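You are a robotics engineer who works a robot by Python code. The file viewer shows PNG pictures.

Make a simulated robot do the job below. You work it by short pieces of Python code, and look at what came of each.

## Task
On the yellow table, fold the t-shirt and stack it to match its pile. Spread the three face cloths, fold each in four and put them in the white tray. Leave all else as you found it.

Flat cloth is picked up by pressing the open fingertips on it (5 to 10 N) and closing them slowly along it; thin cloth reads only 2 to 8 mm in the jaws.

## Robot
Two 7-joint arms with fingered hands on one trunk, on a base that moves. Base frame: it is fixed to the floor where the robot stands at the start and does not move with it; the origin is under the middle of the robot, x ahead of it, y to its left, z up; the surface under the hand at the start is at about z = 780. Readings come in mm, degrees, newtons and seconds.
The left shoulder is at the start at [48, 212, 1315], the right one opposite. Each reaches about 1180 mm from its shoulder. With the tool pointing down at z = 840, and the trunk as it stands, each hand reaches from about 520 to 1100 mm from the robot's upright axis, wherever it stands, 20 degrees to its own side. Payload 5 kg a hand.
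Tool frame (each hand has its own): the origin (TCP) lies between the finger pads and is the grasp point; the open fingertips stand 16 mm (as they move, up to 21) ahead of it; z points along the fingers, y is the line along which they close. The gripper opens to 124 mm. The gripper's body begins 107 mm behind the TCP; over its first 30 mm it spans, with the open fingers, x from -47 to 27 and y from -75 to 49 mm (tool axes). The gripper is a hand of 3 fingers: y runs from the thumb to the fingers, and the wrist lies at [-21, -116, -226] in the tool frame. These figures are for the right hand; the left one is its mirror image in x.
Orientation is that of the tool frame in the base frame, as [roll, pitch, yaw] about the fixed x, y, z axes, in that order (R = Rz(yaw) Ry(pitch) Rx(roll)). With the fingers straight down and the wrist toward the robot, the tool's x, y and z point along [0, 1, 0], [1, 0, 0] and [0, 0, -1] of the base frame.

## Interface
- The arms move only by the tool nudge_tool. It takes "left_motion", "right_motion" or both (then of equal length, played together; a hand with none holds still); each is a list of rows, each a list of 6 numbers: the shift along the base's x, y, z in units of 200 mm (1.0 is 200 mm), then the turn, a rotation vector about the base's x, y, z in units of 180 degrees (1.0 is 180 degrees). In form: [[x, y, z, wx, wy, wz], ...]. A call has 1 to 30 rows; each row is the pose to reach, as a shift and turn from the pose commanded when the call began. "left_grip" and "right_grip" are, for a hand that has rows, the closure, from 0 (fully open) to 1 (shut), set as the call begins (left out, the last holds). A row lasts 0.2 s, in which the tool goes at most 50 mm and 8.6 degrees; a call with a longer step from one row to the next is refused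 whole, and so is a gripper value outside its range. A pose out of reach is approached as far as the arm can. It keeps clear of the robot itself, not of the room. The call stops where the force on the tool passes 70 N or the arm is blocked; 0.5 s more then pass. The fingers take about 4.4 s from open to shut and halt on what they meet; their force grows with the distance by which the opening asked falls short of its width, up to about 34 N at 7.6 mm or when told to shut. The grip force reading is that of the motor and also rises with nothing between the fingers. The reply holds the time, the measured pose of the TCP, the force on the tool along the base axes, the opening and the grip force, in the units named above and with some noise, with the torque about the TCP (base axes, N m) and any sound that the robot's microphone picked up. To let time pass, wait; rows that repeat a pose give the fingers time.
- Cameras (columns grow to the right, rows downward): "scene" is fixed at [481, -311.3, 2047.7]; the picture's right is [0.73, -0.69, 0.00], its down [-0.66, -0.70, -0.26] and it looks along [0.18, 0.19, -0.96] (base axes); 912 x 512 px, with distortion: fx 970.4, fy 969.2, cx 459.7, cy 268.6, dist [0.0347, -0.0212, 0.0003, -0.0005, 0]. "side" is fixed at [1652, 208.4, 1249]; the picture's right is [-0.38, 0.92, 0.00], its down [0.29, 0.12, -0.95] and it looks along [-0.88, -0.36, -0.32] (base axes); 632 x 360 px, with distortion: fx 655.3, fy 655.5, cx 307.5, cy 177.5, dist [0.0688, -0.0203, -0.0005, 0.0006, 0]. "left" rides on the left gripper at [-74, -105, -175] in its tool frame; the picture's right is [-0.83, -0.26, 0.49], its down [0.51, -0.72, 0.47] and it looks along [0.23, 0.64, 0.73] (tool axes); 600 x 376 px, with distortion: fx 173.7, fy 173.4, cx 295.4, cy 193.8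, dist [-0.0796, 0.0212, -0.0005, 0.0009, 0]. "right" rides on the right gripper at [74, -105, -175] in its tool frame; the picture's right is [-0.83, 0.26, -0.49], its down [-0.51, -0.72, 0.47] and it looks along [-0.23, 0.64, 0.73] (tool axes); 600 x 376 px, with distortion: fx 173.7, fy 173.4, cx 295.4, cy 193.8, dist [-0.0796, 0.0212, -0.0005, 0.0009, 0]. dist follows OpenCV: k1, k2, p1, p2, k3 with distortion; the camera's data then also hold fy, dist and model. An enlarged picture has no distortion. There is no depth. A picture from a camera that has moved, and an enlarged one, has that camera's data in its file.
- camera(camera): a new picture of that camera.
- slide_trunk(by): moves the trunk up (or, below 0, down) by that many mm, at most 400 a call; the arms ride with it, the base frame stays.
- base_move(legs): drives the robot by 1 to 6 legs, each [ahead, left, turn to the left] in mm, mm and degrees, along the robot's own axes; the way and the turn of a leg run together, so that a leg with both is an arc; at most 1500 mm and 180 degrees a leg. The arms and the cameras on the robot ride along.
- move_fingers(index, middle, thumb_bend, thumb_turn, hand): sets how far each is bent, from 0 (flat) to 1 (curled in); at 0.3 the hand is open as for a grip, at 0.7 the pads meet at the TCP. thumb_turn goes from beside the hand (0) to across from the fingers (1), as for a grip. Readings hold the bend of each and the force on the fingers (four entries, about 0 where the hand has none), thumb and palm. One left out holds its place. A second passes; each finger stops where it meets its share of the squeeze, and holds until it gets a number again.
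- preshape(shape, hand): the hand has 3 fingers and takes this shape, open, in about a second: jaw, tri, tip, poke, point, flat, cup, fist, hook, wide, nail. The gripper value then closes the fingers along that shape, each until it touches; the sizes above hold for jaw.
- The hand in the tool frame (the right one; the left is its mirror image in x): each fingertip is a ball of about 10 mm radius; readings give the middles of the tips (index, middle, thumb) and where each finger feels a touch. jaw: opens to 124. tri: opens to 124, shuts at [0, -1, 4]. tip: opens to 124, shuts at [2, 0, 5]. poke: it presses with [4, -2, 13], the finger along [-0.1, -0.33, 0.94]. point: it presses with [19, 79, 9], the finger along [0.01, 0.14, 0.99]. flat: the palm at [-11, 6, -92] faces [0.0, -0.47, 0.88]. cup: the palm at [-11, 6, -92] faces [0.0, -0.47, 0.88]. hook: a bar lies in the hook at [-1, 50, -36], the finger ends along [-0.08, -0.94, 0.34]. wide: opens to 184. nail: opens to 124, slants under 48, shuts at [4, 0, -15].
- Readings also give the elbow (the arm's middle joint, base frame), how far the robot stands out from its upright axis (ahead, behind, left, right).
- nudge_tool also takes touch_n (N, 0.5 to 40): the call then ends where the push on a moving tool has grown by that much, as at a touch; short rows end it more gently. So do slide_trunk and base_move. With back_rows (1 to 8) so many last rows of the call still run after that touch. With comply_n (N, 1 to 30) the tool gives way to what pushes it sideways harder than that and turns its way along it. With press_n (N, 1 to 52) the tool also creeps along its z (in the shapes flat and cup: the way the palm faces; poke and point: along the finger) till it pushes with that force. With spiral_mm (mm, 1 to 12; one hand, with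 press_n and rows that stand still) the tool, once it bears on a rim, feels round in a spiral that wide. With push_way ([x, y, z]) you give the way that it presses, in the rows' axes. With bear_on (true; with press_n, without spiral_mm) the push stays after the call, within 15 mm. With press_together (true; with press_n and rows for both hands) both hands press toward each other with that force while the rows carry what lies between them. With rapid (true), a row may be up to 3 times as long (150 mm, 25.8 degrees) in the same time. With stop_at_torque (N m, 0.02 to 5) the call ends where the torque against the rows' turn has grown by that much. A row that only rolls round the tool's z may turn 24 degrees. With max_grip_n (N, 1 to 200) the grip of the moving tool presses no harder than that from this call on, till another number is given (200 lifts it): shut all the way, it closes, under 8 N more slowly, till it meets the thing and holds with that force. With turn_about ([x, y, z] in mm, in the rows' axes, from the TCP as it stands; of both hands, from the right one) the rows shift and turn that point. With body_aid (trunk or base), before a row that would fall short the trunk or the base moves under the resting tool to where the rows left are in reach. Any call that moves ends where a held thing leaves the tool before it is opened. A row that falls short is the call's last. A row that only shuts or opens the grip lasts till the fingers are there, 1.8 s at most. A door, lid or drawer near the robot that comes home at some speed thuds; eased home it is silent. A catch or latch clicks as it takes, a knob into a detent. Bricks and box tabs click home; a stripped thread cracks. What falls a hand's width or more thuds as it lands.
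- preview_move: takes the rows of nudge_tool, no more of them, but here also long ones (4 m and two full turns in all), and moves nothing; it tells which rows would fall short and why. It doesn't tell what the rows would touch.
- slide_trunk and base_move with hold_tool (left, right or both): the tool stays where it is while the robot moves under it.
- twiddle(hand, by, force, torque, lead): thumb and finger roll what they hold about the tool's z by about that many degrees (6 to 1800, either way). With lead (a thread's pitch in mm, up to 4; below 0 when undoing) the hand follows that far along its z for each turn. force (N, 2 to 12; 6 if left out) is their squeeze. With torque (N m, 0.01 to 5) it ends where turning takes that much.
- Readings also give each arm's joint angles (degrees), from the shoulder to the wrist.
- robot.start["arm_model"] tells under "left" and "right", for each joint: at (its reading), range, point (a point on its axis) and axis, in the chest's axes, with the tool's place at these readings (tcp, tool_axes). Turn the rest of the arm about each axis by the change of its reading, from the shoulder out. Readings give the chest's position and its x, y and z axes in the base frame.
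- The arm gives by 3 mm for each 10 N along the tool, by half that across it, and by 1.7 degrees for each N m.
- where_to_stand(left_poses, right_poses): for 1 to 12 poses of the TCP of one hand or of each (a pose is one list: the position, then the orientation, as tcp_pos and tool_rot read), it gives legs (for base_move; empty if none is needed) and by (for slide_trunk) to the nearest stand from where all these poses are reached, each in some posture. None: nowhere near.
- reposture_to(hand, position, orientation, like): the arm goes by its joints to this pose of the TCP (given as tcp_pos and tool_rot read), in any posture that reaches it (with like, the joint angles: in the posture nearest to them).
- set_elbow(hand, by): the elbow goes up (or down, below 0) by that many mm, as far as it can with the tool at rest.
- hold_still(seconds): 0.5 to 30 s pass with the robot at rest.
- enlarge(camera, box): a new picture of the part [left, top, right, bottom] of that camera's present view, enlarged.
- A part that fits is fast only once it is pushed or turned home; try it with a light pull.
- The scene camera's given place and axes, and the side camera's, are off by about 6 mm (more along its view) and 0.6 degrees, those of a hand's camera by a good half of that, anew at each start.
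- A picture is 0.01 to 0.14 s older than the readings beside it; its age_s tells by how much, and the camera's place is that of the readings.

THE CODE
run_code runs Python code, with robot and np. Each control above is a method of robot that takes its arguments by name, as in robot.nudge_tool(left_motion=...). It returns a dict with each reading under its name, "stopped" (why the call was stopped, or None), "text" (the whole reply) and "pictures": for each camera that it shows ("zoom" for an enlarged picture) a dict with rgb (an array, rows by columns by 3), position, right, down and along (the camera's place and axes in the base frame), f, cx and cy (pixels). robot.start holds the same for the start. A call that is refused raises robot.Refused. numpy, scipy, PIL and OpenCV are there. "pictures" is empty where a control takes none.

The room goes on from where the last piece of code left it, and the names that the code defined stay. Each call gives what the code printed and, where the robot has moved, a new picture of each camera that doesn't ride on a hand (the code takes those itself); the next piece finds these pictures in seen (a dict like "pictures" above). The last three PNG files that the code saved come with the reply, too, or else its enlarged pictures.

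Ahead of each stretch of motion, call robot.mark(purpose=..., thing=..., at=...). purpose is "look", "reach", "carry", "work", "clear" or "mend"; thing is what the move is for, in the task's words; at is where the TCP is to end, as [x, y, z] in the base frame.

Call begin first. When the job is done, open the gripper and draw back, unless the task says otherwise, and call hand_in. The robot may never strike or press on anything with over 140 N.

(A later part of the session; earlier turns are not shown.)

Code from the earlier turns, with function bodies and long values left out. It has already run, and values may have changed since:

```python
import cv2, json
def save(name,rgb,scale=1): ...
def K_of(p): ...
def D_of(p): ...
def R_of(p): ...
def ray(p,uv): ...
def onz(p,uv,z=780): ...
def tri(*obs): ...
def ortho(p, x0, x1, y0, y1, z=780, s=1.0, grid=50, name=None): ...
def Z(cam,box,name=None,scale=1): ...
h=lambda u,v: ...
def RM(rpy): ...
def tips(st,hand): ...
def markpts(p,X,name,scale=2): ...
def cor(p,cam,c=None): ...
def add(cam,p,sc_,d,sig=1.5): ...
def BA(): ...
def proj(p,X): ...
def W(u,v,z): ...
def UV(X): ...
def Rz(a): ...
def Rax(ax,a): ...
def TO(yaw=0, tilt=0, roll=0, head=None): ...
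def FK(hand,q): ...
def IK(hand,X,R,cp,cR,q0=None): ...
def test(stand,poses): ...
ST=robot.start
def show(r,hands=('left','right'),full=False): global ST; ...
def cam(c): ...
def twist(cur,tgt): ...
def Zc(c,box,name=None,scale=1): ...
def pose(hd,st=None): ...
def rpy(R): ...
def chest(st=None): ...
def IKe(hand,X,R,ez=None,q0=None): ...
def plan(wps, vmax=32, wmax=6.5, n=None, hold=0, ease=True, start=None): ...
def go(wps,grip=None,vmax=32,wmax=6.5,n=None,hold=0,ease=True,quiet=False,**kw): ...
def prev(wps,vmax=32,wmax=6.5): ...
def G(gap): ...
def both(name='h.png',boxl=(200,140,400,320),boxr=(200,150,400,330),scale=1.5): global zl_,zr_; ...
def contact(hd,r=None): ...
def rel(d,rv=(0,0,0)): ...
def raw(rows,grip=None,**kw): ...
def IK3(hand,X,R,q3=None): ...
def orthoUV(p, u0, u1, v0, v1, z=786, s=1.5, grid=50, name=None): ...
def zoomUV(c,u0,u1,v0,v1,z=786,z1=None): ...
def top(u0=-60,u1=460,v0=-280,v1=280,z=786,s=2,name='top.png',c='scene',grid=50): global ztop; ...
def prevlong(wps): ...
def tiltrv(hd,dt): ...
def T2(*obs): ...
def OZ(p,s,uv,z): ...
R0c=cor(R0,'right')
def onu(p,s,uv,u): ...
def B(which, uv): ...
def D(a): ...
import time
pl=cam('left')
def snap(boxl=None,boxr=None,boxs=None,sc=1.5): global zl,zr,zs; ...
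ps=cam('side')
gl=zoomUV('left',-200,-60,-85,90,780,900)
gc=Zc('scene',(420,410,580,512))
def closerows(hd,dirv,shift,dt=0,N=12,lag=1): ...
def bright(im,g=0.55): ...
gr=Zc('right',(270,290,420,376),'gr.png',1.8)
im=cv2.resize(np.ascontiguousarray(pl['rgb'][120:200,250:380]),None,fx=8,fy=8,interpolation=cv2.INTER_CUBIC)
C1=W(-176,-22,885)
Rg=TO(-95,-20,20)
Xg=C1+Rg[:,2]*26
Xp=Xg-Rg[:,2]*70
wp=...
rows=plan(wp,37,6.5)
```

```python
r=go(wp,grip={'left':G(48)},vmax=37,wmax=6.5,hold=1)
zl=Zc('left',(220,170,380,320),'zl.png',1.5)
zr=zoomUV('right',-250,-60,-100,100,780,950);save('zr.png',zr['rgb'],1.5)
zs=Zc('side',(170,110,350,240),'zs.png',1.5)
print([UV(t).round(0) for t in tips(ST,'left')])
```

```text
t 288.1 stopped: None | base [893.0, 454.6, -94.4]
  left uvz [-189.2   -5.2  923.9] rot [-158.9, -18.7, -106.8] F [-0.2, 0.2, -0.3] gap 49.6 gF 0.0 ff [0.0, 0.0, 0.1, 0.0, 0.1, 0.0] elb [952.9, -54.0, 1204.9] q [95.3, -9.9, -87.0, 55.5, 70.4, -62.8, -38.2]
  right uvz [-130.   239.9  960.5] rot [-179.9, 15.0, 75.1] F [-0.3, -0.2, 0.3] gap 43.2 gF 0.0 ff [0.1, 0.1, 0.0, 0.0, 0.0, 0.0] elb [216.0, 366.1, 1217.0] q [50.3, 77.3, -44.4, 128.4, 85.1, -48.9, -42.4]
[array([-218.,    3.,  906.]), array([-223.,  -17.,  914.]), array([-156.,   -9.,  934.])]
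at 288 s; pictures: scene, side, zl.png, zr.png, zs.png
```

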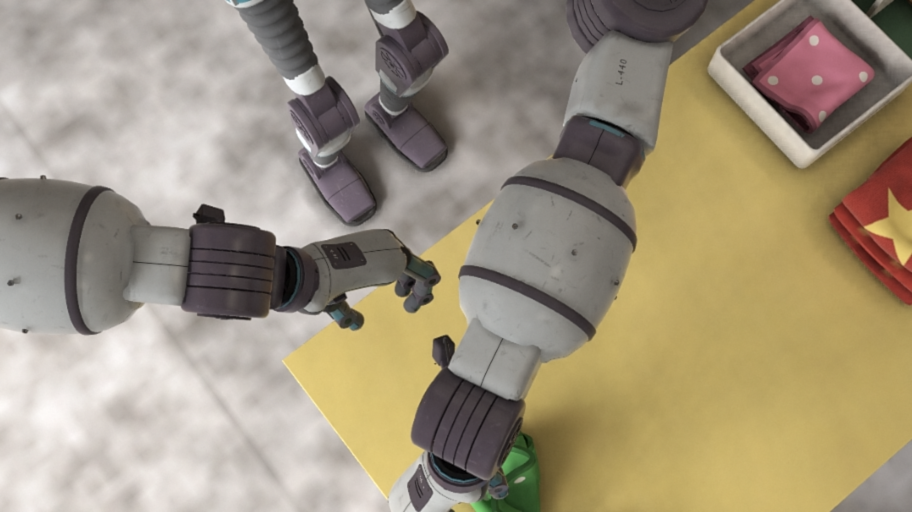

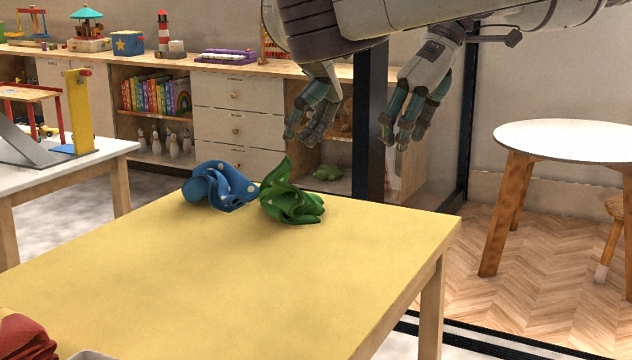

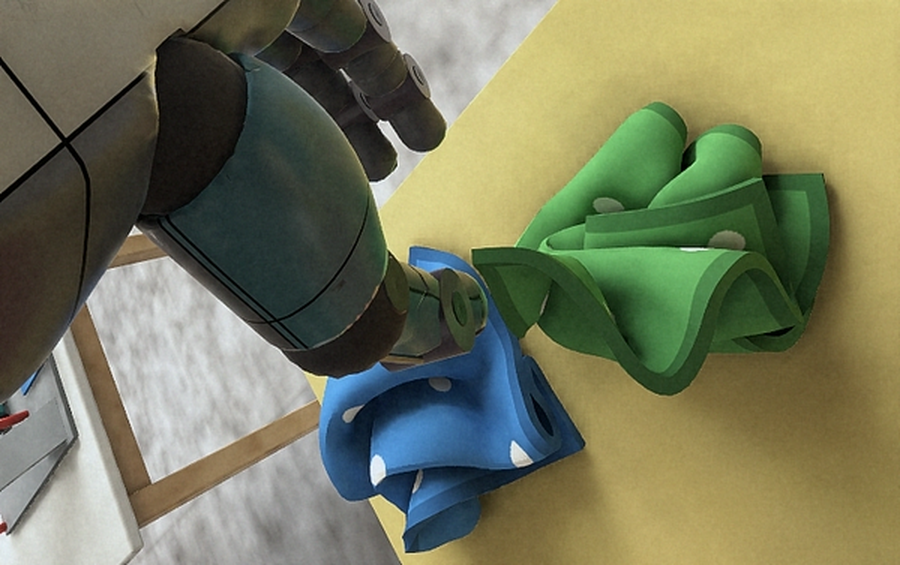

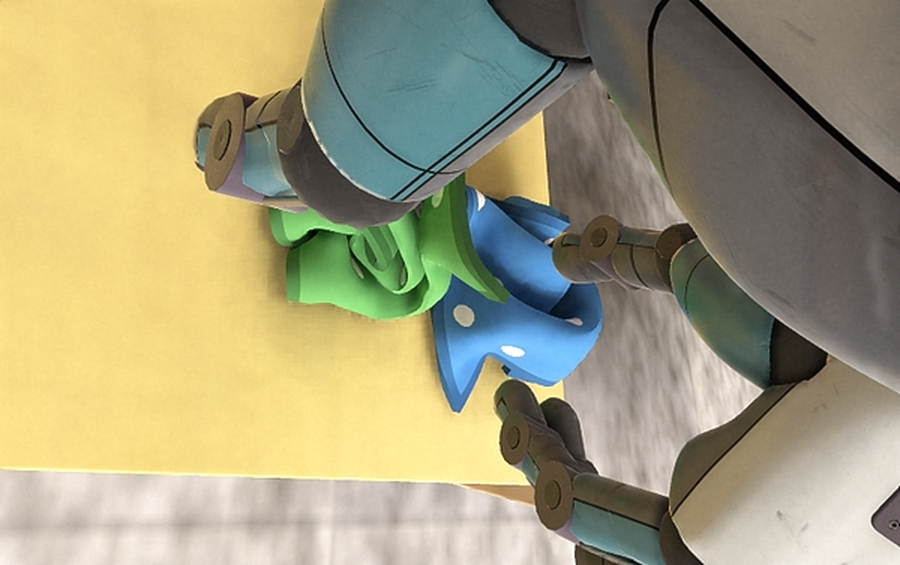

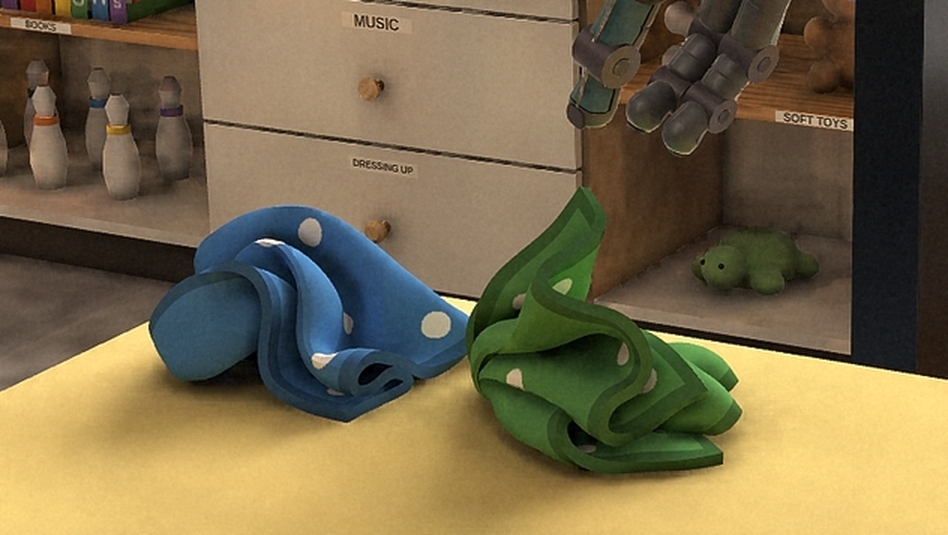

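```python
print('C1',T2((zl,1.5,(472,249)),(zr,1.5,(506,299)),(zs,1.5,(586,186))))
print('C1 lr',T2((zl,1.5,(472,249)),(zr,1.5,(506,299))))
print('hem2',T2((zl,1.5,(517,335)),(zs,1.5,(470,315))))
print('shoulder',T2((zl,1.5,(560,255)),(zs,1.5,(604,230))))
print('blue A',T2((zl,1.5,(584,447)),(zs,1.5,(347,420))))
print('blue B',T2((zl,1.5,(410,247)),(zr,1.5,(457,413))))
print('blue C',T2((zl,1.5,(405,550)),(zs,1.5,(150,320))))
print('blue D?',T2((zr,1.5,(503,367)),(R0c,2,(437,640))))
BL=[zl,zr,zs]
bl=zoomUV('left',-230,-90,-250,-80,780,860);save('bl.png',bright(bl['rgb'],0.75),1.6)
br=zoomUV('right',-230,-90,-250,-80,780,860);save('br.png',bright(br['rgb'],0.9),1.6)
bs=zoomUV('side',-230,-90,-250,-80,780,860);save('bs.png',bright(bs['rgb'],0.75),1.6)
```

```text
C1 (array([-169.,  -19.,  888.]), [3.0, 2.6, 0.9])
C1 lr (array([-169.,  -18.,  890.]), [2.7, 2.7])
hem2 (array([-143.,  -72.,  824.]), [1.7, 1.7])
shoulder (array([-150.,    1.,  873.]), [0.0, 0.0])
blue A (array([ -83., -105.,  785.]), [2.1, 2.1])
blue B (array([-224., -127.,  787.]), [2.6, 2.6])
blue C (array([ -94., -228.,  815.]), [3.8, 3.8])
blue D? (array([-199., -179.,  790.]), [6.0, 6.0])
at 288 s; pictures: bl.png, br.png, bs.png
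```

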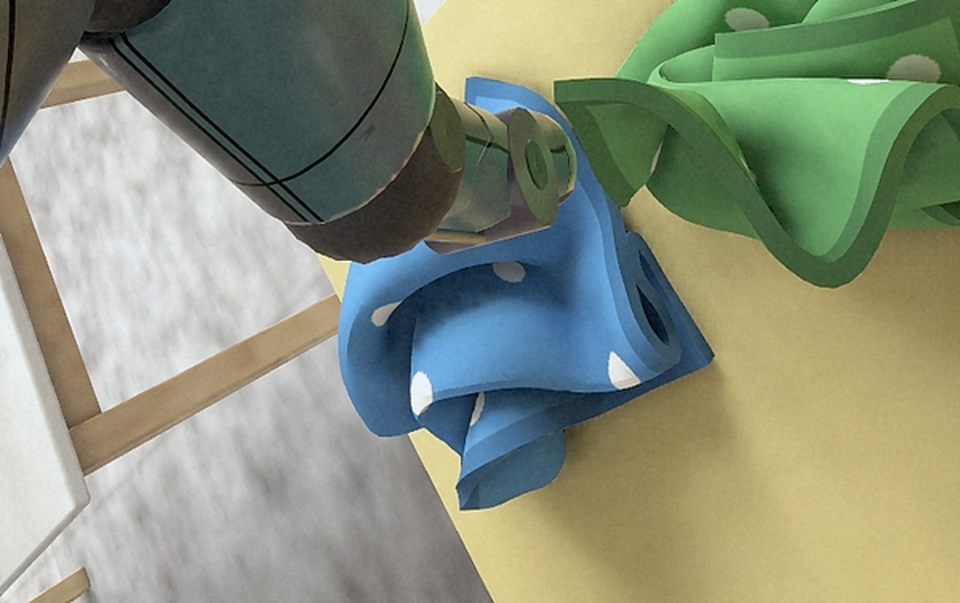

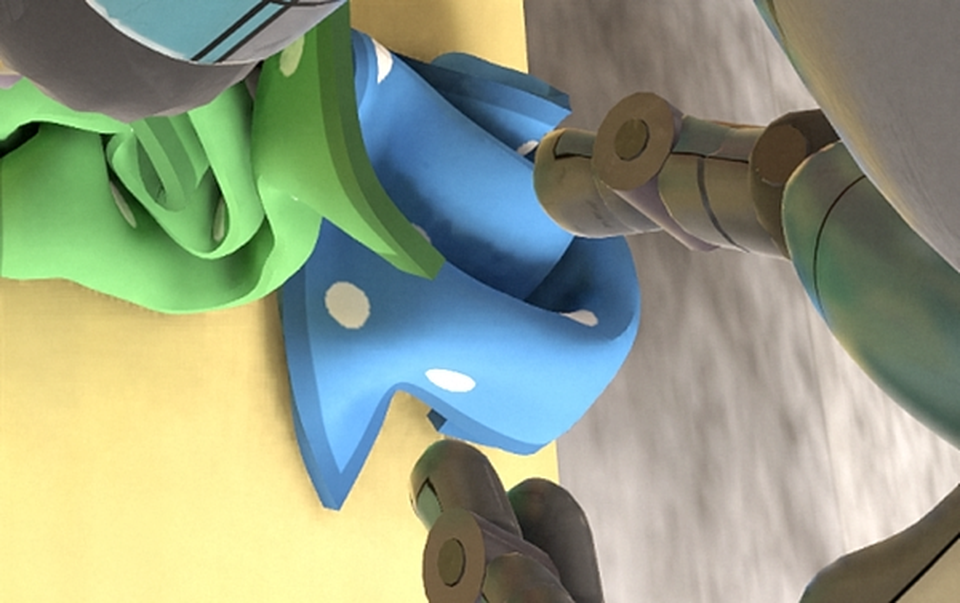

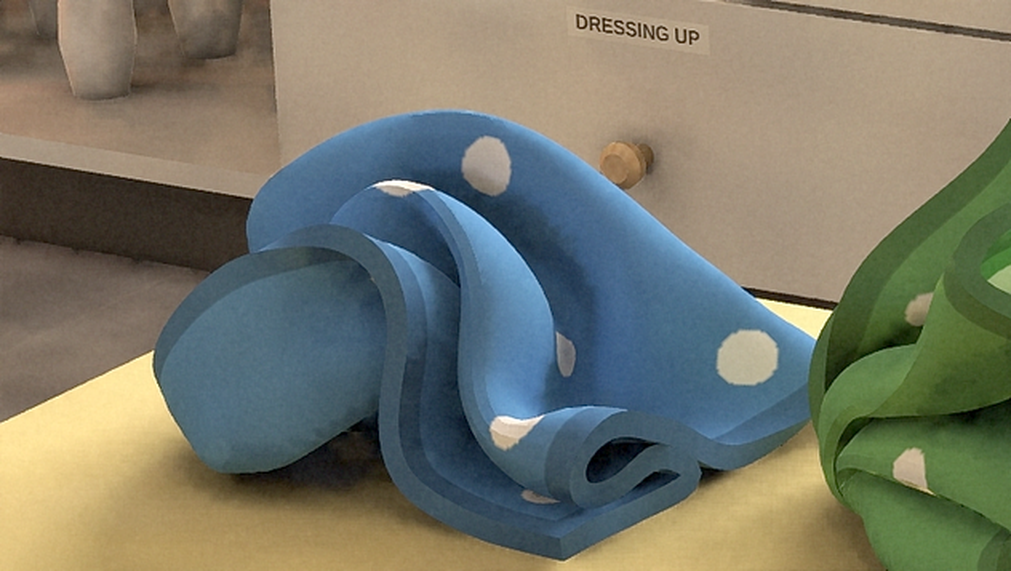

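```python
Rg=TO(-97,-24,20);Xg=W(-155,-22,865)
robot.mark(purpose='reach',thing='green face cloth: standing corner',at=Xg.tolist())
r=go({'left':[(W(-170,-15,892),TO(-96,-23,20)),(Xg,Rg)]},grip={'left':G(36)},vmax=15)
a_=Zc('right',(290,250,390,340))
r=raw({'left':[rel([0,0,0])]*2},grip={'left':1})
zl=Zc('left',(240,190,360,300));zr=Zc('right',(290,250,390,340))
save('h.png',np.vstack([bright(zl['rgb'],0.75),zr['rgb']]),1.4);save('h0.png',a_['rgb'],1.4)
zs=Zc('side',(230,120,350,230),'zs.png',1.5)
```

```text
t 289.9 stopped: None | base [893.0, 454.6, -94.4]
  left uvz [-155.3  -22.7  865.1] rot [-154.9, -18.3, -110.4] F [-0.1, 0.2, -0.3] gap 36.4 gF 0.1 ff [0.0, 0.0, 0.0, 0.1, 0.0, 0.0] elb [955.9, -48.9, 1182.1] q [92.6, -9.5, -89.8, 51.4, 70.1, -60.9, -44.4]
t 292.6 stopped: None | base [893.0, 454.6, -94.4]
  left uvz [-155.5  -22.5  865.2] rot [-155.0, -18.4, -110.3] F [0.0, 0.4, -0.5] gap 0.0 gF 34.0 ff [0.0, 0.0, 0.0, 0.0, 0.1, 0.1] elb [955.9, -48.9, 1182.1] q [92.6, -9.5, -89.7, 51.4, 70.1, -60.9, -44.4]
at 294 s; pictures: scene, side, h.png, h0.png, zs.png
```

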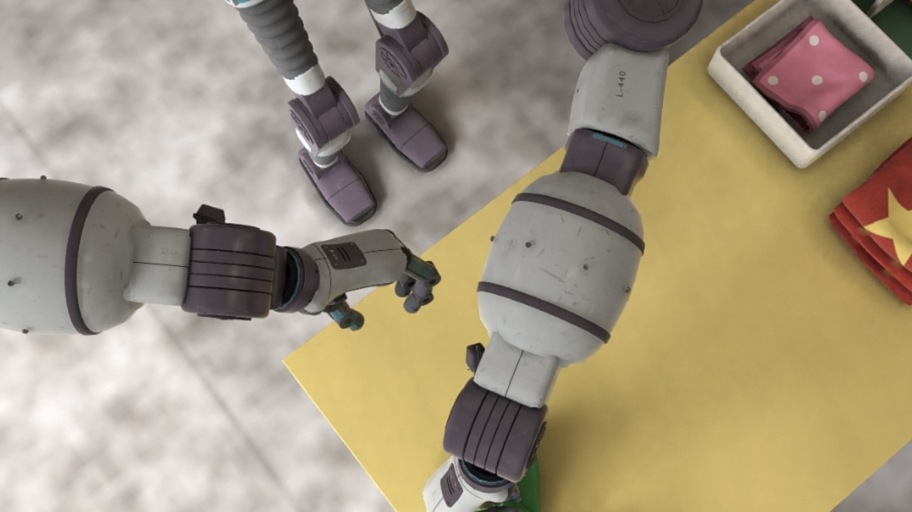

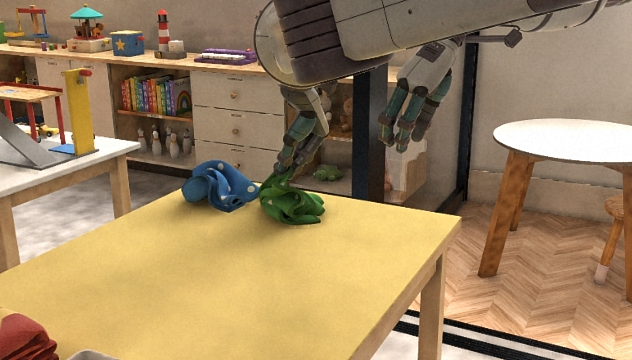

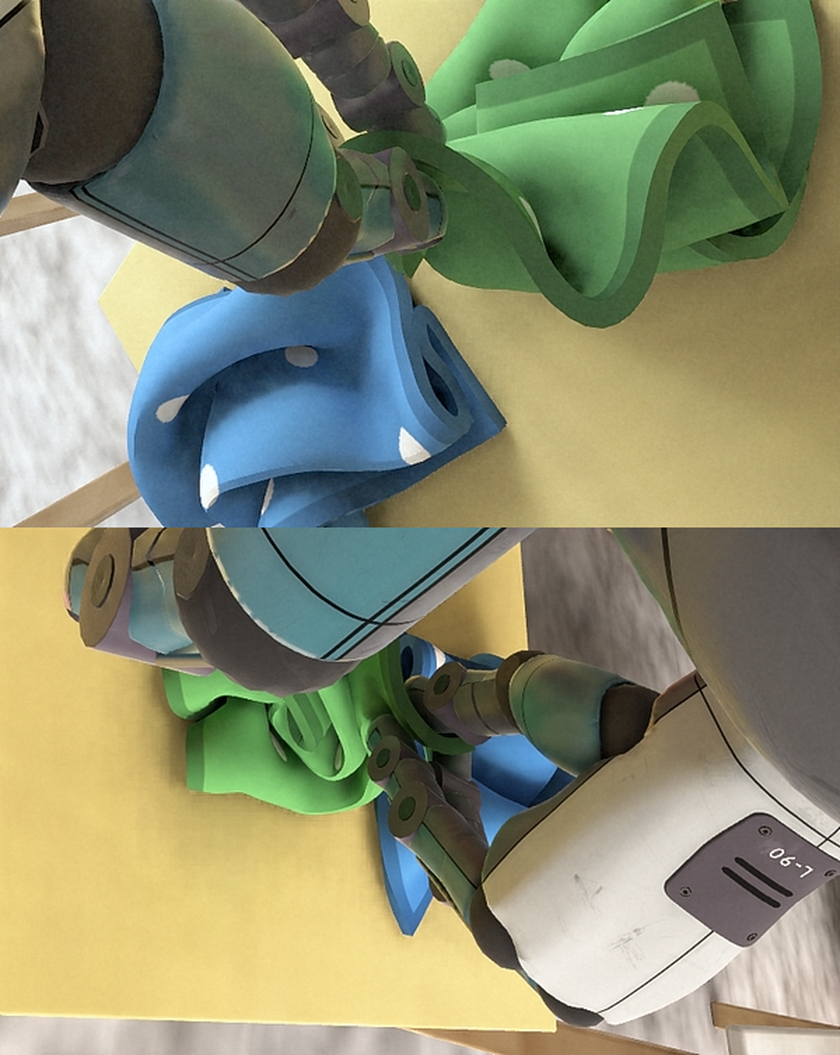

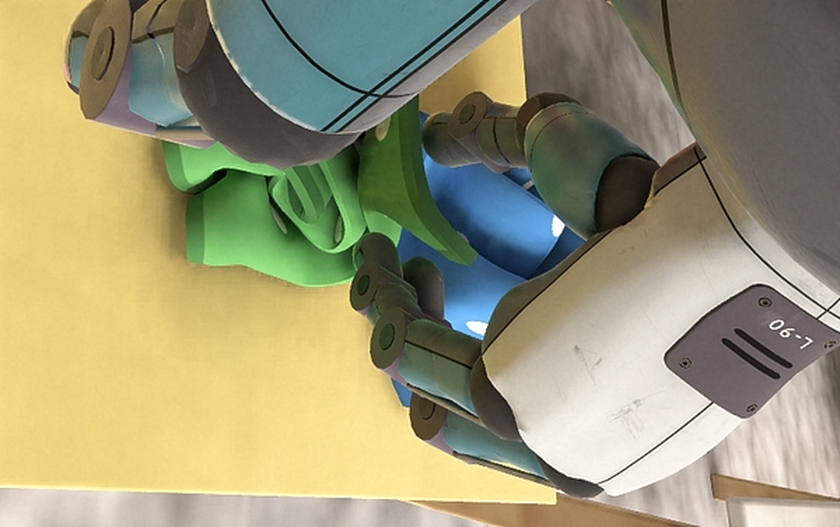

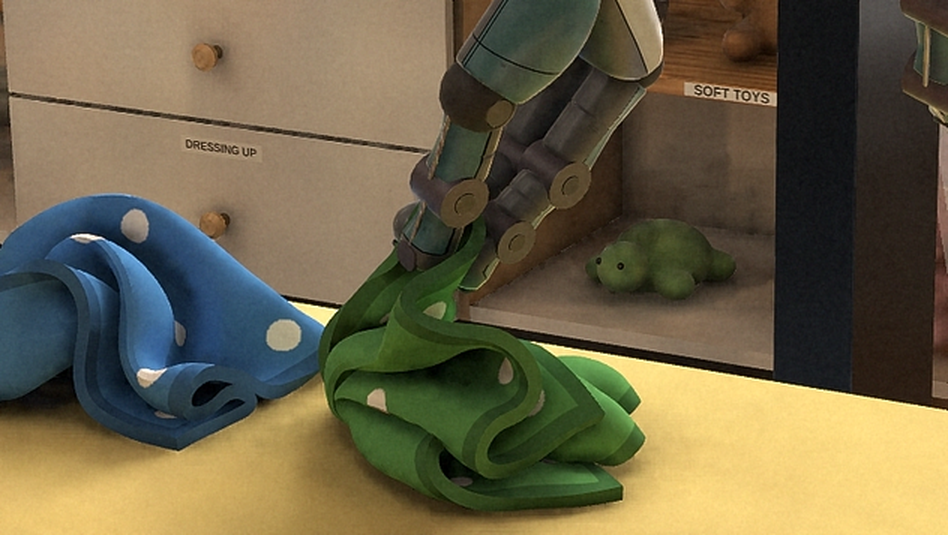

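```python
robot.mark(purpose='work',thing='green face cloth: lift by a corner to spread it',at=W(100,-35,1115).tolist())
wp={'left':[(W(-148,-12,950),TO(-95,-18,16)),(W(-95,-12,1060),TO(-92,-8,10)),(W(10,-25,1120),TO(-90,0,3)),(W(100,-35,1115),TO(-90,0,0))],
    'right':[(W(-128,240,960),TO(80,0,-16)),(W(-100,240,958),TO(82,0,-22)),(W(-10,225,950),TO(86,0,-36)),(W(70,200,945),TO(90,0,-46))]}
IK3('right',*wp['right'][-1]);IK3('right',W(100,50,900),TO(90,0,-50))
rows=plan(wp,26,6.5);print(len(rows['left']),robot.preview_move(left_motion=rows['left'],right_motion=rows['right'])['text'])
r=go(wp,grip={'right':G(36)},vmax=26,hold=3)
pl=cam('left');pr=cam('right')
save('h.png',np.vstack([pl['rgb'],pr['rgb']]),1.6)
```

```text
right err 0.0 q [ 41.  49. -44. 135.  34. -52. -38.] elbow [-420.  563. 1016.] bulge [-203.  438. 1074.] wrist [ -46.  347. 1117.]
right err 0.0 q [ 47.  36. -44. 113.  38. -46. -54.] elbow [-338.  501.  974.] bulge [-151.  331. 1025.] wrist [ -16.  209. 1061.]
19 every row is in reach
left fingertips at the last pose, as now bent (base frame): [[787.0, -332.0, 1109.0], [795.0, -357.0, 1111.0], [806.0, -341.0, 1111.0]]
right fingertips at the last pose, as now bent (base frame): [[817.0, -106.0, 935.0], [815.0, -123.0, 952.0], [752.0, -105.0, 941.0]]
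t 298.2 stopped: None | base [893.0, 454.6, -94.4]
  left uvz [ 100.3  -35.2 1115.1] rot [-179.9, 0.4, -95.2] F [-0.2, 0.0, -0.6] gap 0.0 gF 33.7 ff [0.1, 0.1, 0.1, 0.1, 0.0, 0.1] elb [1216.9, -74.1, 1245.1] q [98.8, 21.9, -68.0, 71.4, 100.7, -77.3, -44.6]
  right uvz [ 70.1 200.5 944.6] rot [180.0, 46.1, 84.8] F [-0.6, 0.0, 0.4] gap 34.4 gF 0.1 ff [0.1, 0.0, 0.0, 0.1, 0.0, 0.0] elb [309.0, 279.8, 1048.0] q [47.4, 52.3, -52.0, 135.2, 31.4, -49.5, -32.0]
at 298 s; pictures: scene, side, h.png
```

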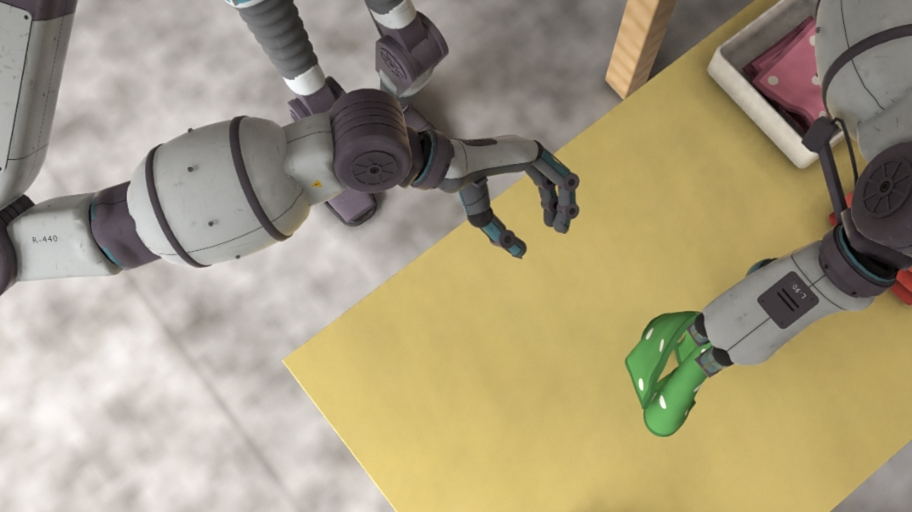

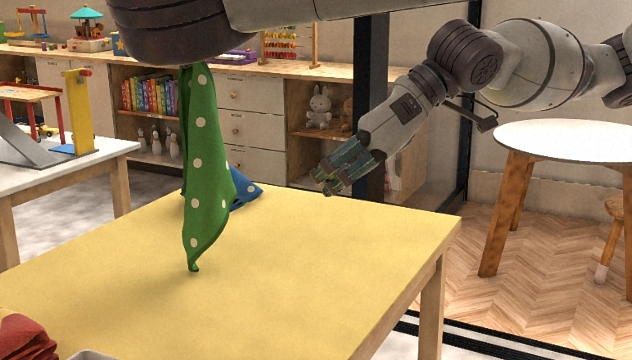

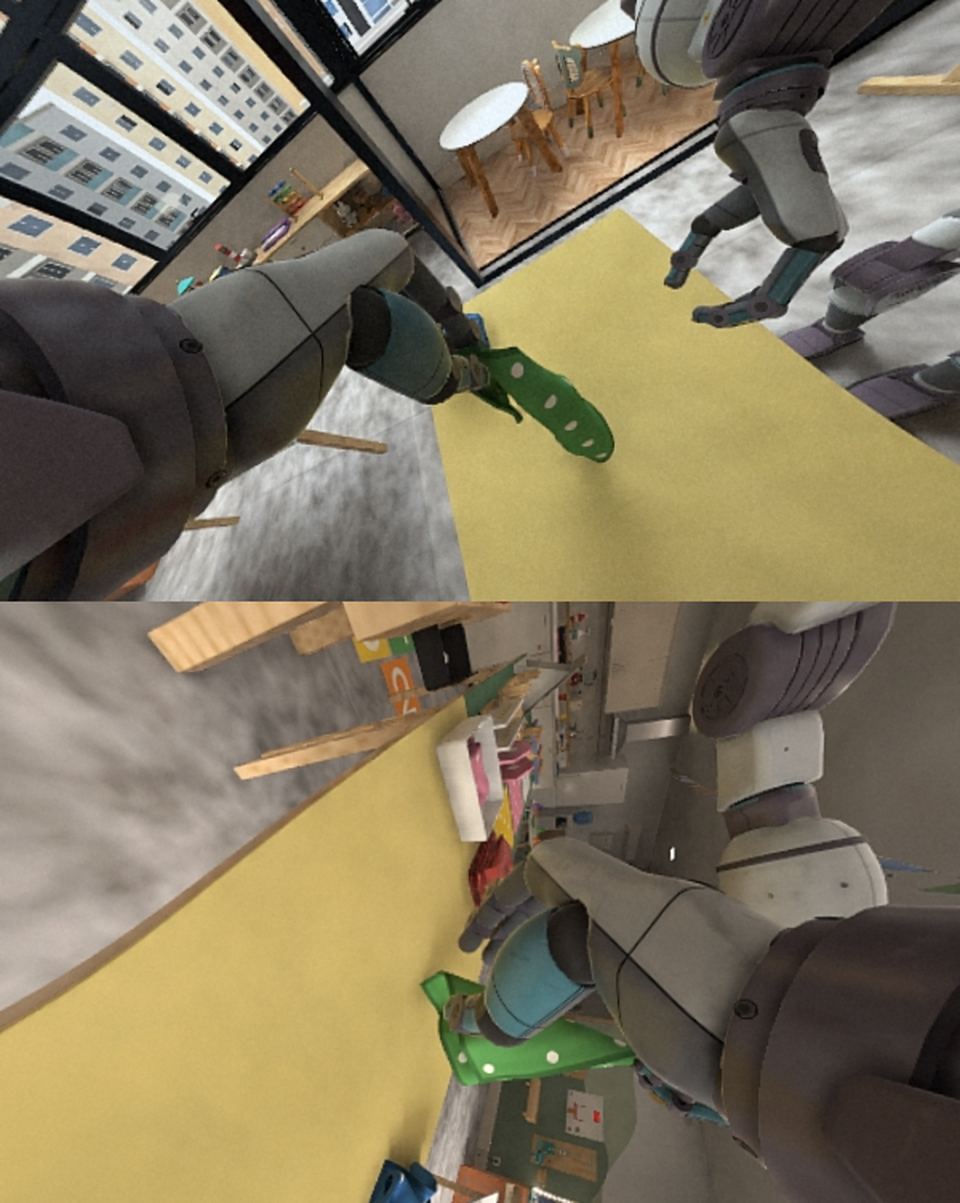

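```python
time.sleep(3.5)
zc=Zc('scene',(590,290,750,450));save('zc.png',bright(zc['rgb'],0.8),1.1)
zs=Zc('side',(150,120,270,285));save('zs.png',bright(zs['rgb'],0.6),1.5)
zr=Zc('right',(250,215,400,320));zl=Zc('left',(280,200,400,300))
save('h.png',np.vstack([bright(zl['rgb'],0.65),bright(zr['rgb'],0.75)]),1.5)
```

```text
at 303 s; pictures: zc.png, zs.png, h.png
```

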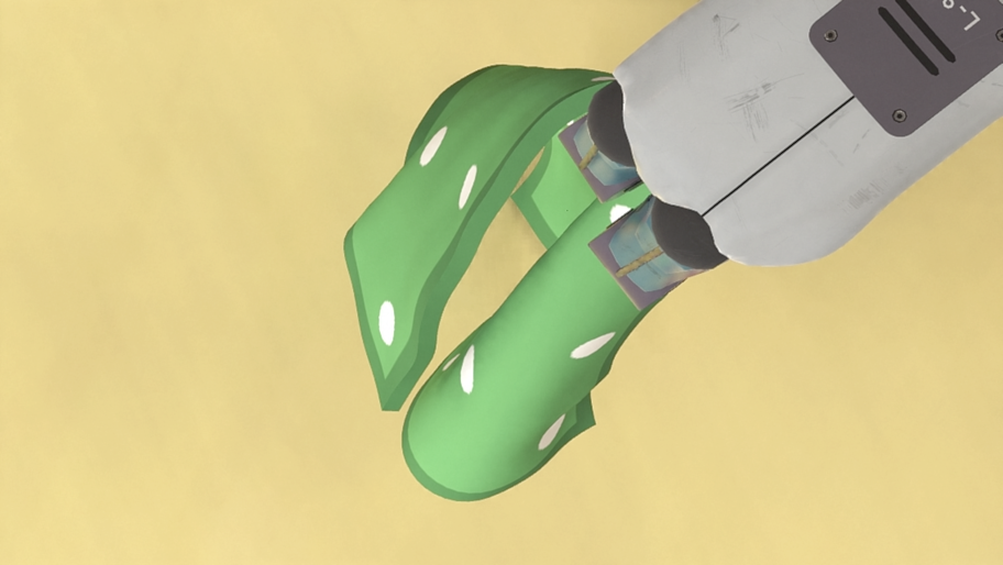

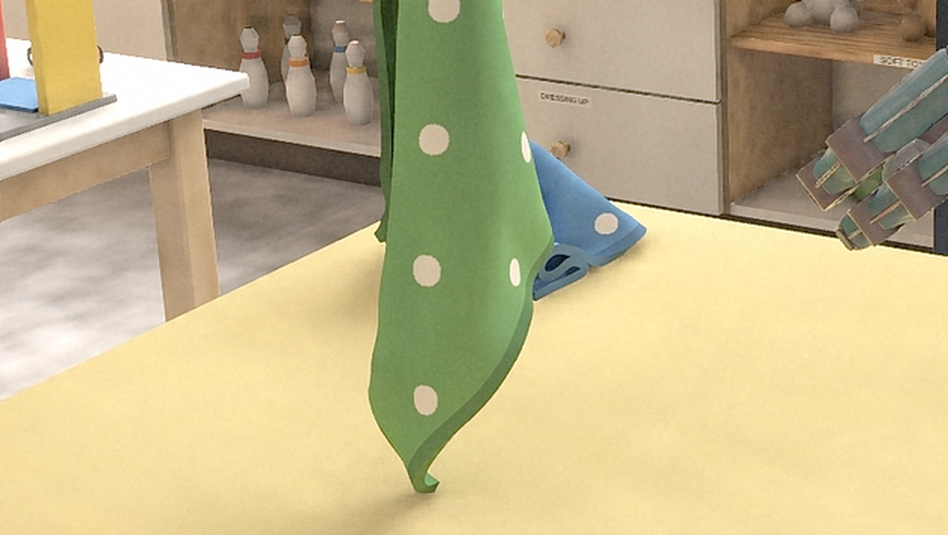

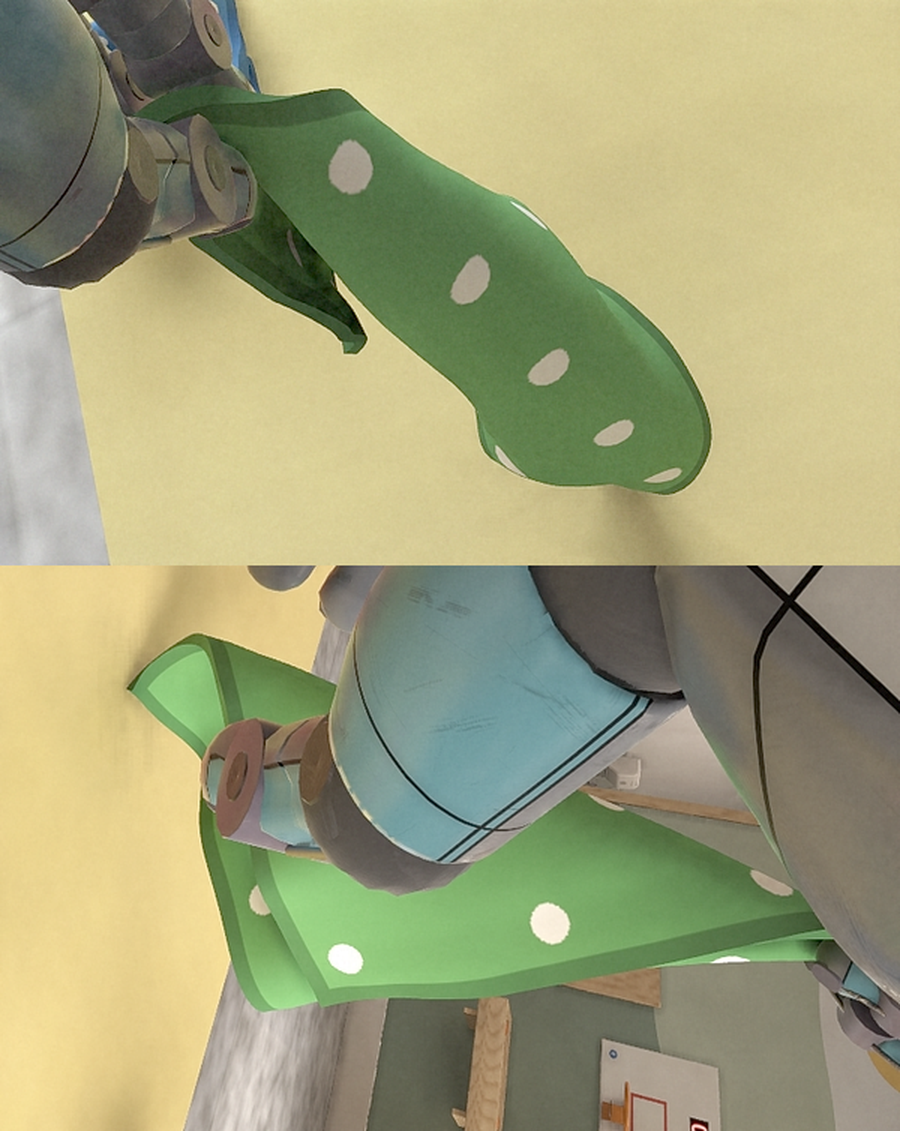

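```python
R_=lambda x,y:(zr,1.5,(x,y-564))
print('C2',T2((zc,1.1,(386,410)),R_(323,1005)))
print('dot',T2((zc,1.1,(387,322)),R_(345,958)))
print('dot up',T2((zc,1.1,(468,187)),R_(549,923)))
print('hem bend',T2((zc,1.1,(345,245)),R_(255,870)),T2((zc,1.1,(345,245)),(zs,1.5,(552,245))))
print('C4',T2((zc,1.1,(595,425)),(zs,1.5,(384,240)),(zl,1.5,(355,352))))
print('bottom',T2((zc,1.1,(510,195)),(zs,1.5,(437,487)),R_(128,687)))
print('fold',T2((zc,1.1,(412,450)),R_(262,1008)))
print('dot fold',T2((zc,1.1,(450,362)),R_(260,900)))
for z in (920,950,1000,1050): print(z,OZ(zc,1.1,(436,345),z),OZ(zc,1.1,(470,260),z),OZ(zr,1.5,(440,990-564),z),OZ(zr,1.5,(560,972-564),z))
```

```text
C2 (array([ 38., -34., 915.]), [5.3, 5.3])
dot (array([ 54., -12., 926.]), [3.9, 3.9])
dot up (array([  81.,    2., 1005.]), [1.9, 1.9])
hem bend (array([ 71.,  18., 888.]), [5.1, 5.1]) (array([ 67.,  15., 886.]), [1.8, 1.8])
C4 (array([ 91., -80., 881.]), [3.1, 4.6, 2.4])
bottom (array([154.,  -3., 787.]), [3.7, 0.5, 3.7])
fold (array([ 38., -50., 885.]), [1.1, 1.1])
dot fold (array([ 74., -35., 876.]), [4.5, 4.5])
920 [ 59. -29. 920.] [ 87. -15. 920.] [ 131. -380.  920.] [ 2076. -8069.   920.]
950 [ 52. -29. 950.] [ 79. -15. 950.] [  81. -138.  950.] [ 1406. -5377.   950.]
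1000 [  39.  -29. 1000.] [  65.  -16. 1000.] [  -4.  265. 1000.] [ 289. -892. 1000.]
1050 [  27.  -29. 1050.] [  52.  -16. 1050.] [ -88.  669. 1050.] [-828. 3594. 1050.]
at 303 s; pictures: none, as the robot has not moved
```

```python
r=robot.hold_still(seconds=2);show(r,[])
out=[]
for k in range(2):
    zc=Zc('scene',(590,290,750,450));zr=Zc('right',(250,235,370,320))
    out.append(np.hstack([cv2.resize(bright(zc['rgb'],0.8),None,fx=0.74,fy=0.74)[:376,150:600],bright(zr['rgb'],0.75)[:376]]))
    time.sleep(0.25)
save('a.png',np.vstack(out))
save('zc.png',bright(zc['rgb'],0.8),1.1);save('zr.png',bright(zr['rgb'],0.75),1.5)
```

```text
t 309.0 stopped: None | base [893.0, 454.6, -94.4]
at 310 s; pictures: scene, side, a.png, zc.png, zr.png
```

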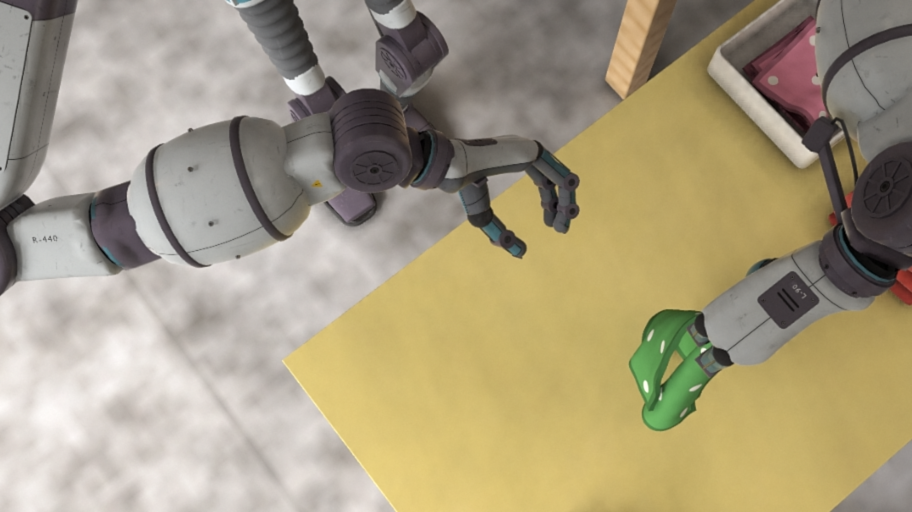

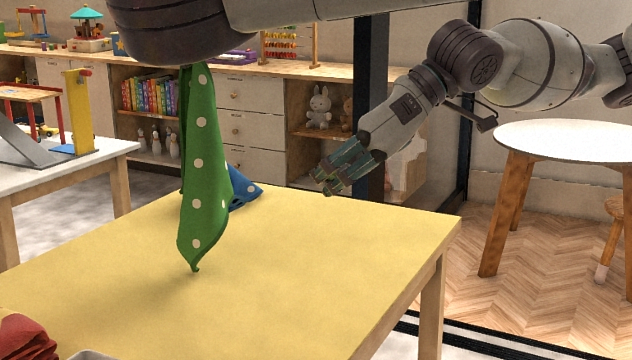

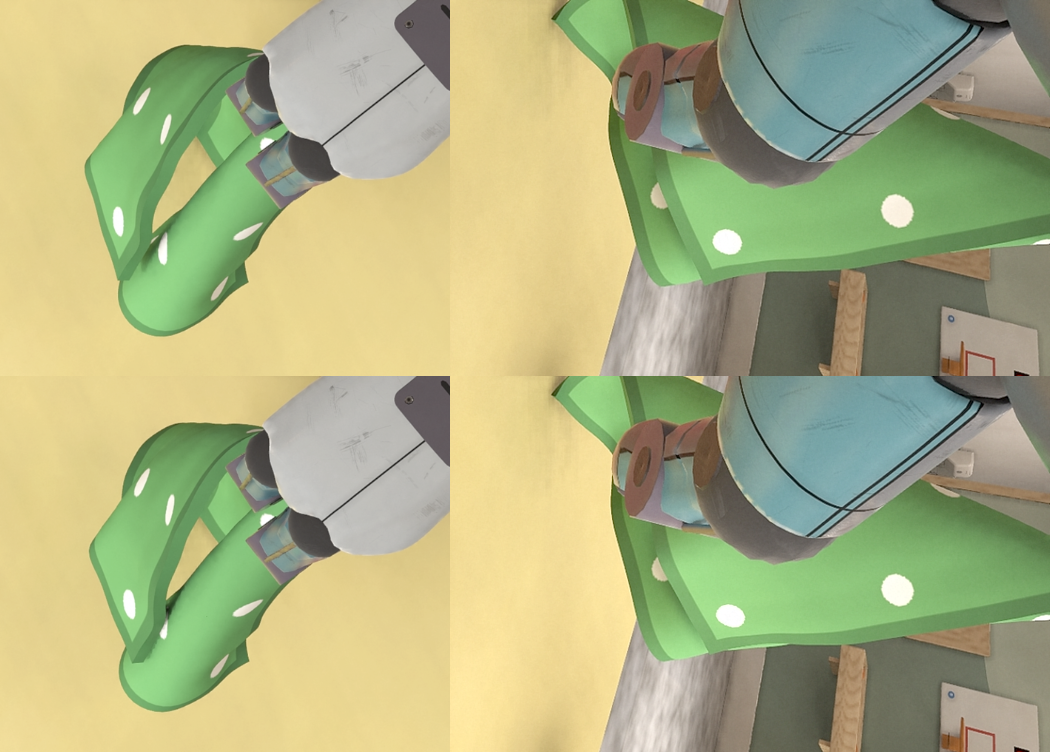

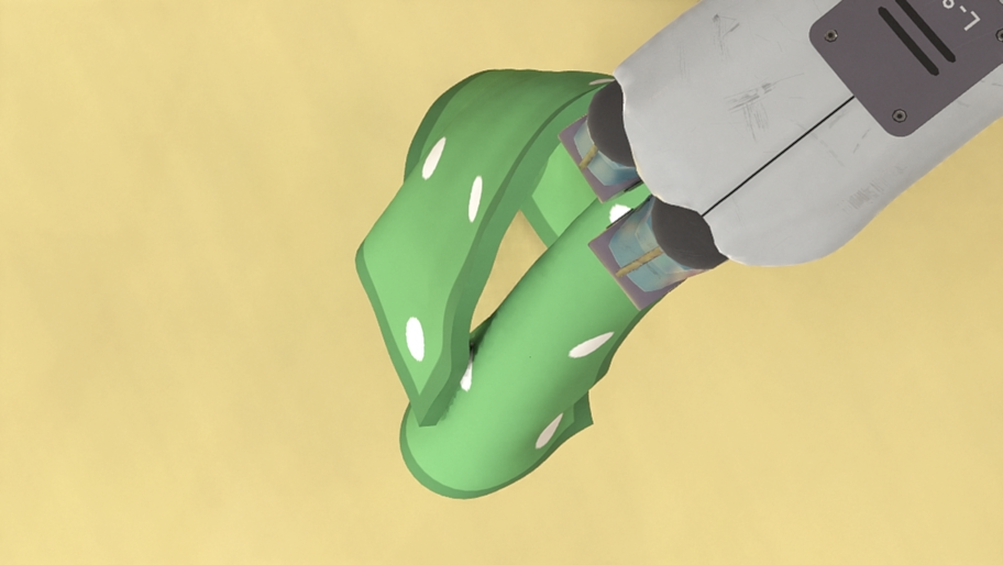

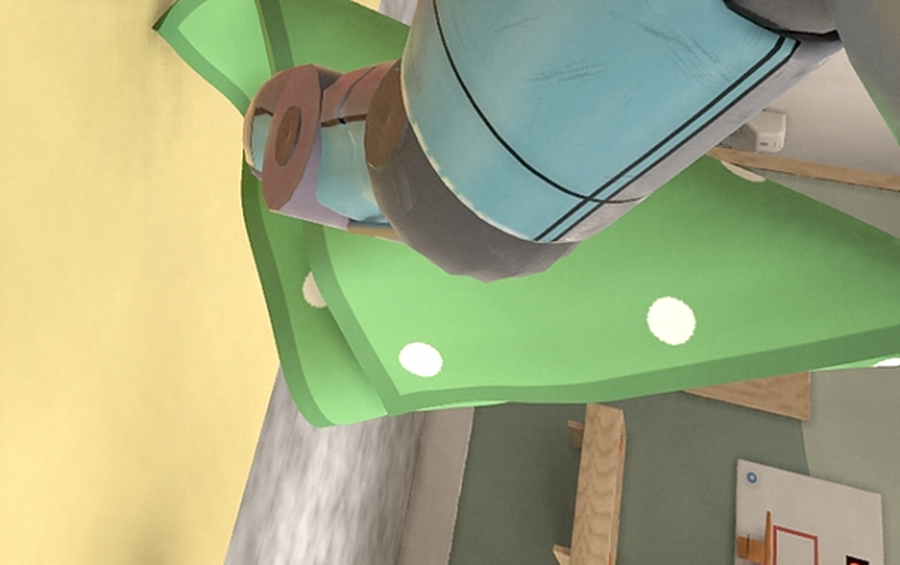

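```python
print('C4 option')
for X,R in [(W(100,-35,1115),TO(40,0)),(W(110,-56,1062),TO(60,0)),(W(110,-56,1062),TO(90,0)),(W(110,-56,1062),TO(90,-20)),(W(60,-56,810),TO(80,-10)),(W(60,-56,810),TO(60,0)),(W(280,-56,815),TO(80,-30))]:
    IK3('left',X,R,-75)
print('C2 option')
for X,R in [(W(100,-35,1115),TO(-130,0)),(W(100,-35,1115),TO(-150,0)),(W(280,-50,1062),TO(-10,0)),(W(280,170,812),TO(-10,-25)),(W(280,-20,815),TO(-10,-32))]:
    IK3('left',X,R,-75)
for X,R in [(W(50,-20,925),TO(62,0,50)),(W(45,0,925),TO(22,0,50)),(W(70,-50,1062),TO(10,0)),(W(70,170,812),TO(10,-25)),(W(70,-20,815),TO(10,-32))]:
    IK3('right',X,R)
zl=Zc('left',(290,215,380,290));save('zl.png',bright(zl['rgb'],0.5),1.5)
zs=Zc('side',(160,130,240,230));save('zs.png',bright(zs['rgb'],0.55),1.5)
```

```text
C4 option
left  err 0.0 q [ 102.   15.  -77.   86.   45. -110.  100.] elbow [ 438.  251. 1264.] bulge [ 208.  145. 1309.] wrist [  42.   67. 1341.]
left  err 0.0 q [ 100.   10.  -79.   76.   45. -115.  114.] elbow [ 398.  248. 1243.] bulge [ 179.  116. 1269.] wrist [  20.   20. 1288.]
left  err 116.7 q [ 130.    3. -126.   85.   90.  -88. -172.] elbow [ 344.  263. 1463.] bulge [ 143.  160. 1341.] wrist [  -3.   86. 1253.]
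left  err 108.9 q [ 135.    9. -130.   93.   90.  -67. -172.] elbow [ 401.  279. 1498.] bulge [ 208.  172. 1366.] wrist [  68.   95. 1270.]
left  err 0.0 q [  83.   -2.  -75.   50.   39. -102.  128.] elbow [ 302.  286. 1113.] bulge [ 121.  108. 1078.] wrist [ -10.  -22. 1052.]
left  err 0.0 q [  80.   -0.  -75.   57.   24. -101.  113.] elbow [ 311.  298. 1088.] bulge [ 114.  137. 1057.] wrist [ -30.   20. 1036.]
left  err 0.0 q [ 83.  28. -75.  69.  62. -87. 119.] elbow [ 545.  324. 1130.] bulge [ 401.  114. 1094.] wrist [ 296.  -37. 1068.]
C2 option
left  err 0.0 q [105.  11. -75.  51. 115. -98. -87.] elbow [ 412.  245. 1287.] bulge [ 275.   30. 1318.] wrist [ 175. -126. 1341.]
left  err 0.0 q [ 106.    5.  -76.   40.  113. -111. -108.] elbow [ 354.  240. 1300.] bulge [ 229.   16. 1323.] wrist [ 139. -146. 1341.]
left  err 0.0 q [ 96.  43. -75.  98.  55. -70.  46.] elbow [ 649.  355. 1238.] bulge [ 459.  184. 1267.] wrist [ 321.   60. 1288.]
left  err 0.0 q [ 73.  45. -75. 108.  53. -79.  51.] elbow [ 665.  426. 1109.] bulge [ 455.  281. 1084.] wrist [ 303.  176. 1065.]
left  err 0.0 q [ 83.  27. -75.  68.  66. -79.  28.] elbow [ 540.  321. 1131.] bulge [ 399.  109. 1094.] wrist [ 297.  -45. 1068.]
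right err 0.0 q [ 80.  20. -52.  41. 112. -91. -33.] elbow [-213.  303. 1111.] bulge [-171.   52. 1078.] wrist [-140. -130. 1054.]
right err 0.0 q [ 65.  42. -52.  84. 102. -47.   9.] elbow [-374.  431. 1068.] bulge [-256.  203. 1060.] wrist [-171.   37. 1054.]
right err 0.0 q [ 80.  30. -52.  97.  41. -86.  40.] elbow [-286.  327. 1126.] bulge [-103.  172. 1219.] wrist [  29.   60. 1288.]
right err 0.0 q [ 56.  31. -52. 107.  39. -95.  44.] elbow [-296.  444.  986.] bulge [ -97.  288. 1032.] wrist [  47.  176. 1065.]
right err 0.0 q [ 72.  17. -52.  66.  45. -91.  26.] elbow [-185.  329. 1051.] bulge [ -47.  112. 1061.] wrist [  53.  -45. 1068.]
at 314 s; pictures: zl.png, zs.png
```

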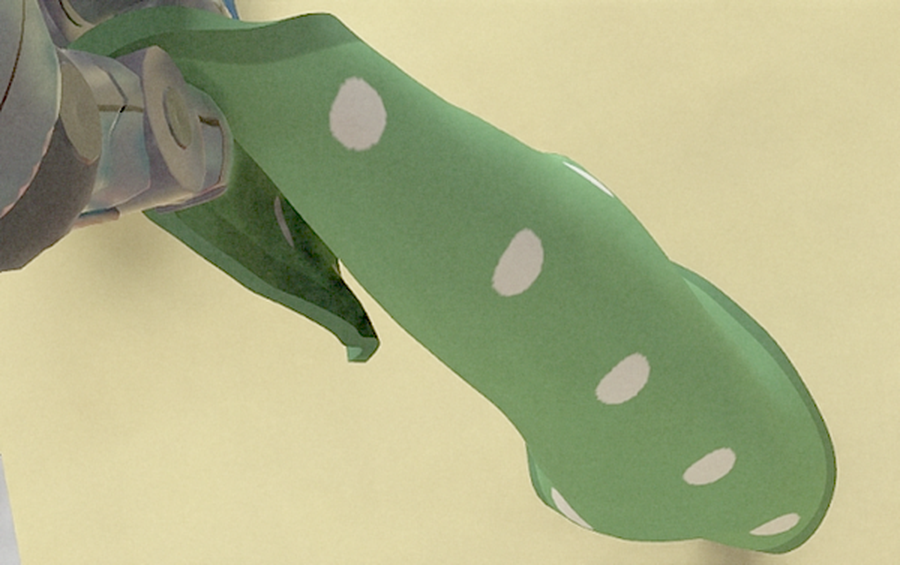

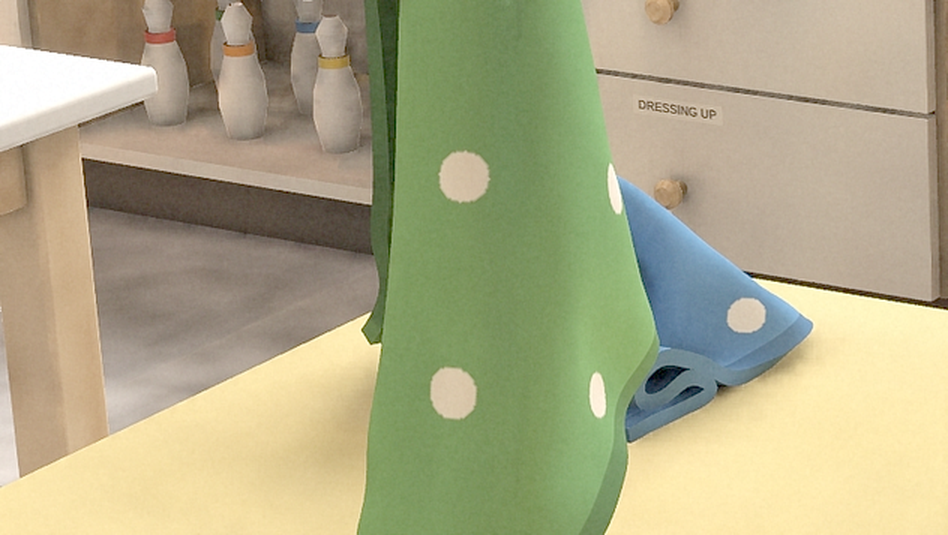

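```python
wp={'left':[(W(110,-15,1112),TO(-104,12,12)),(W(125,15,1106),TO(-122,25,25))],
    'right':[(W(-40,150,965),TO(58,0,0)),(W(-60,45,965),TO(22,0,48))]}
for hd in wp: IK3(hd,*wp[hd][-1])
rows=plan(wp,26,6.5);print(len(rows['left']),robot.preview_move(left_motion=rows['left'],right_motion=rows['right'])['text'])
```

```text
left  err 0.0 q [ 91.  35. -68.  81. 132. -66. -93.] elbow [ 596.  327. 1196.] bulge [ 442.  123. 1228.] wrist [ 331.  -24. 1250.]
right err 0.0 q [ 64.  55. -52.  91. 111. -48.   5.] elbow [-453.  488. 1122.] bulge [-348.  254. 1109.] wrist [-272.   84. 1100.]
20 every row is in reach
left fingertips at the last pose, as now bent (base frame): [[818.0, -283.0, 1101.0], [816.0, -308.0, 1107.0], [829.0, -299.0, 1097.0]]
right fingertips at the last pose, as now bent (base frame): [[659.0, -274.0, 968.0], [643.0, -278.0, 951.0], [636.0, -221.0, 962.0]]
at 318 s; pictures: scene, side
```

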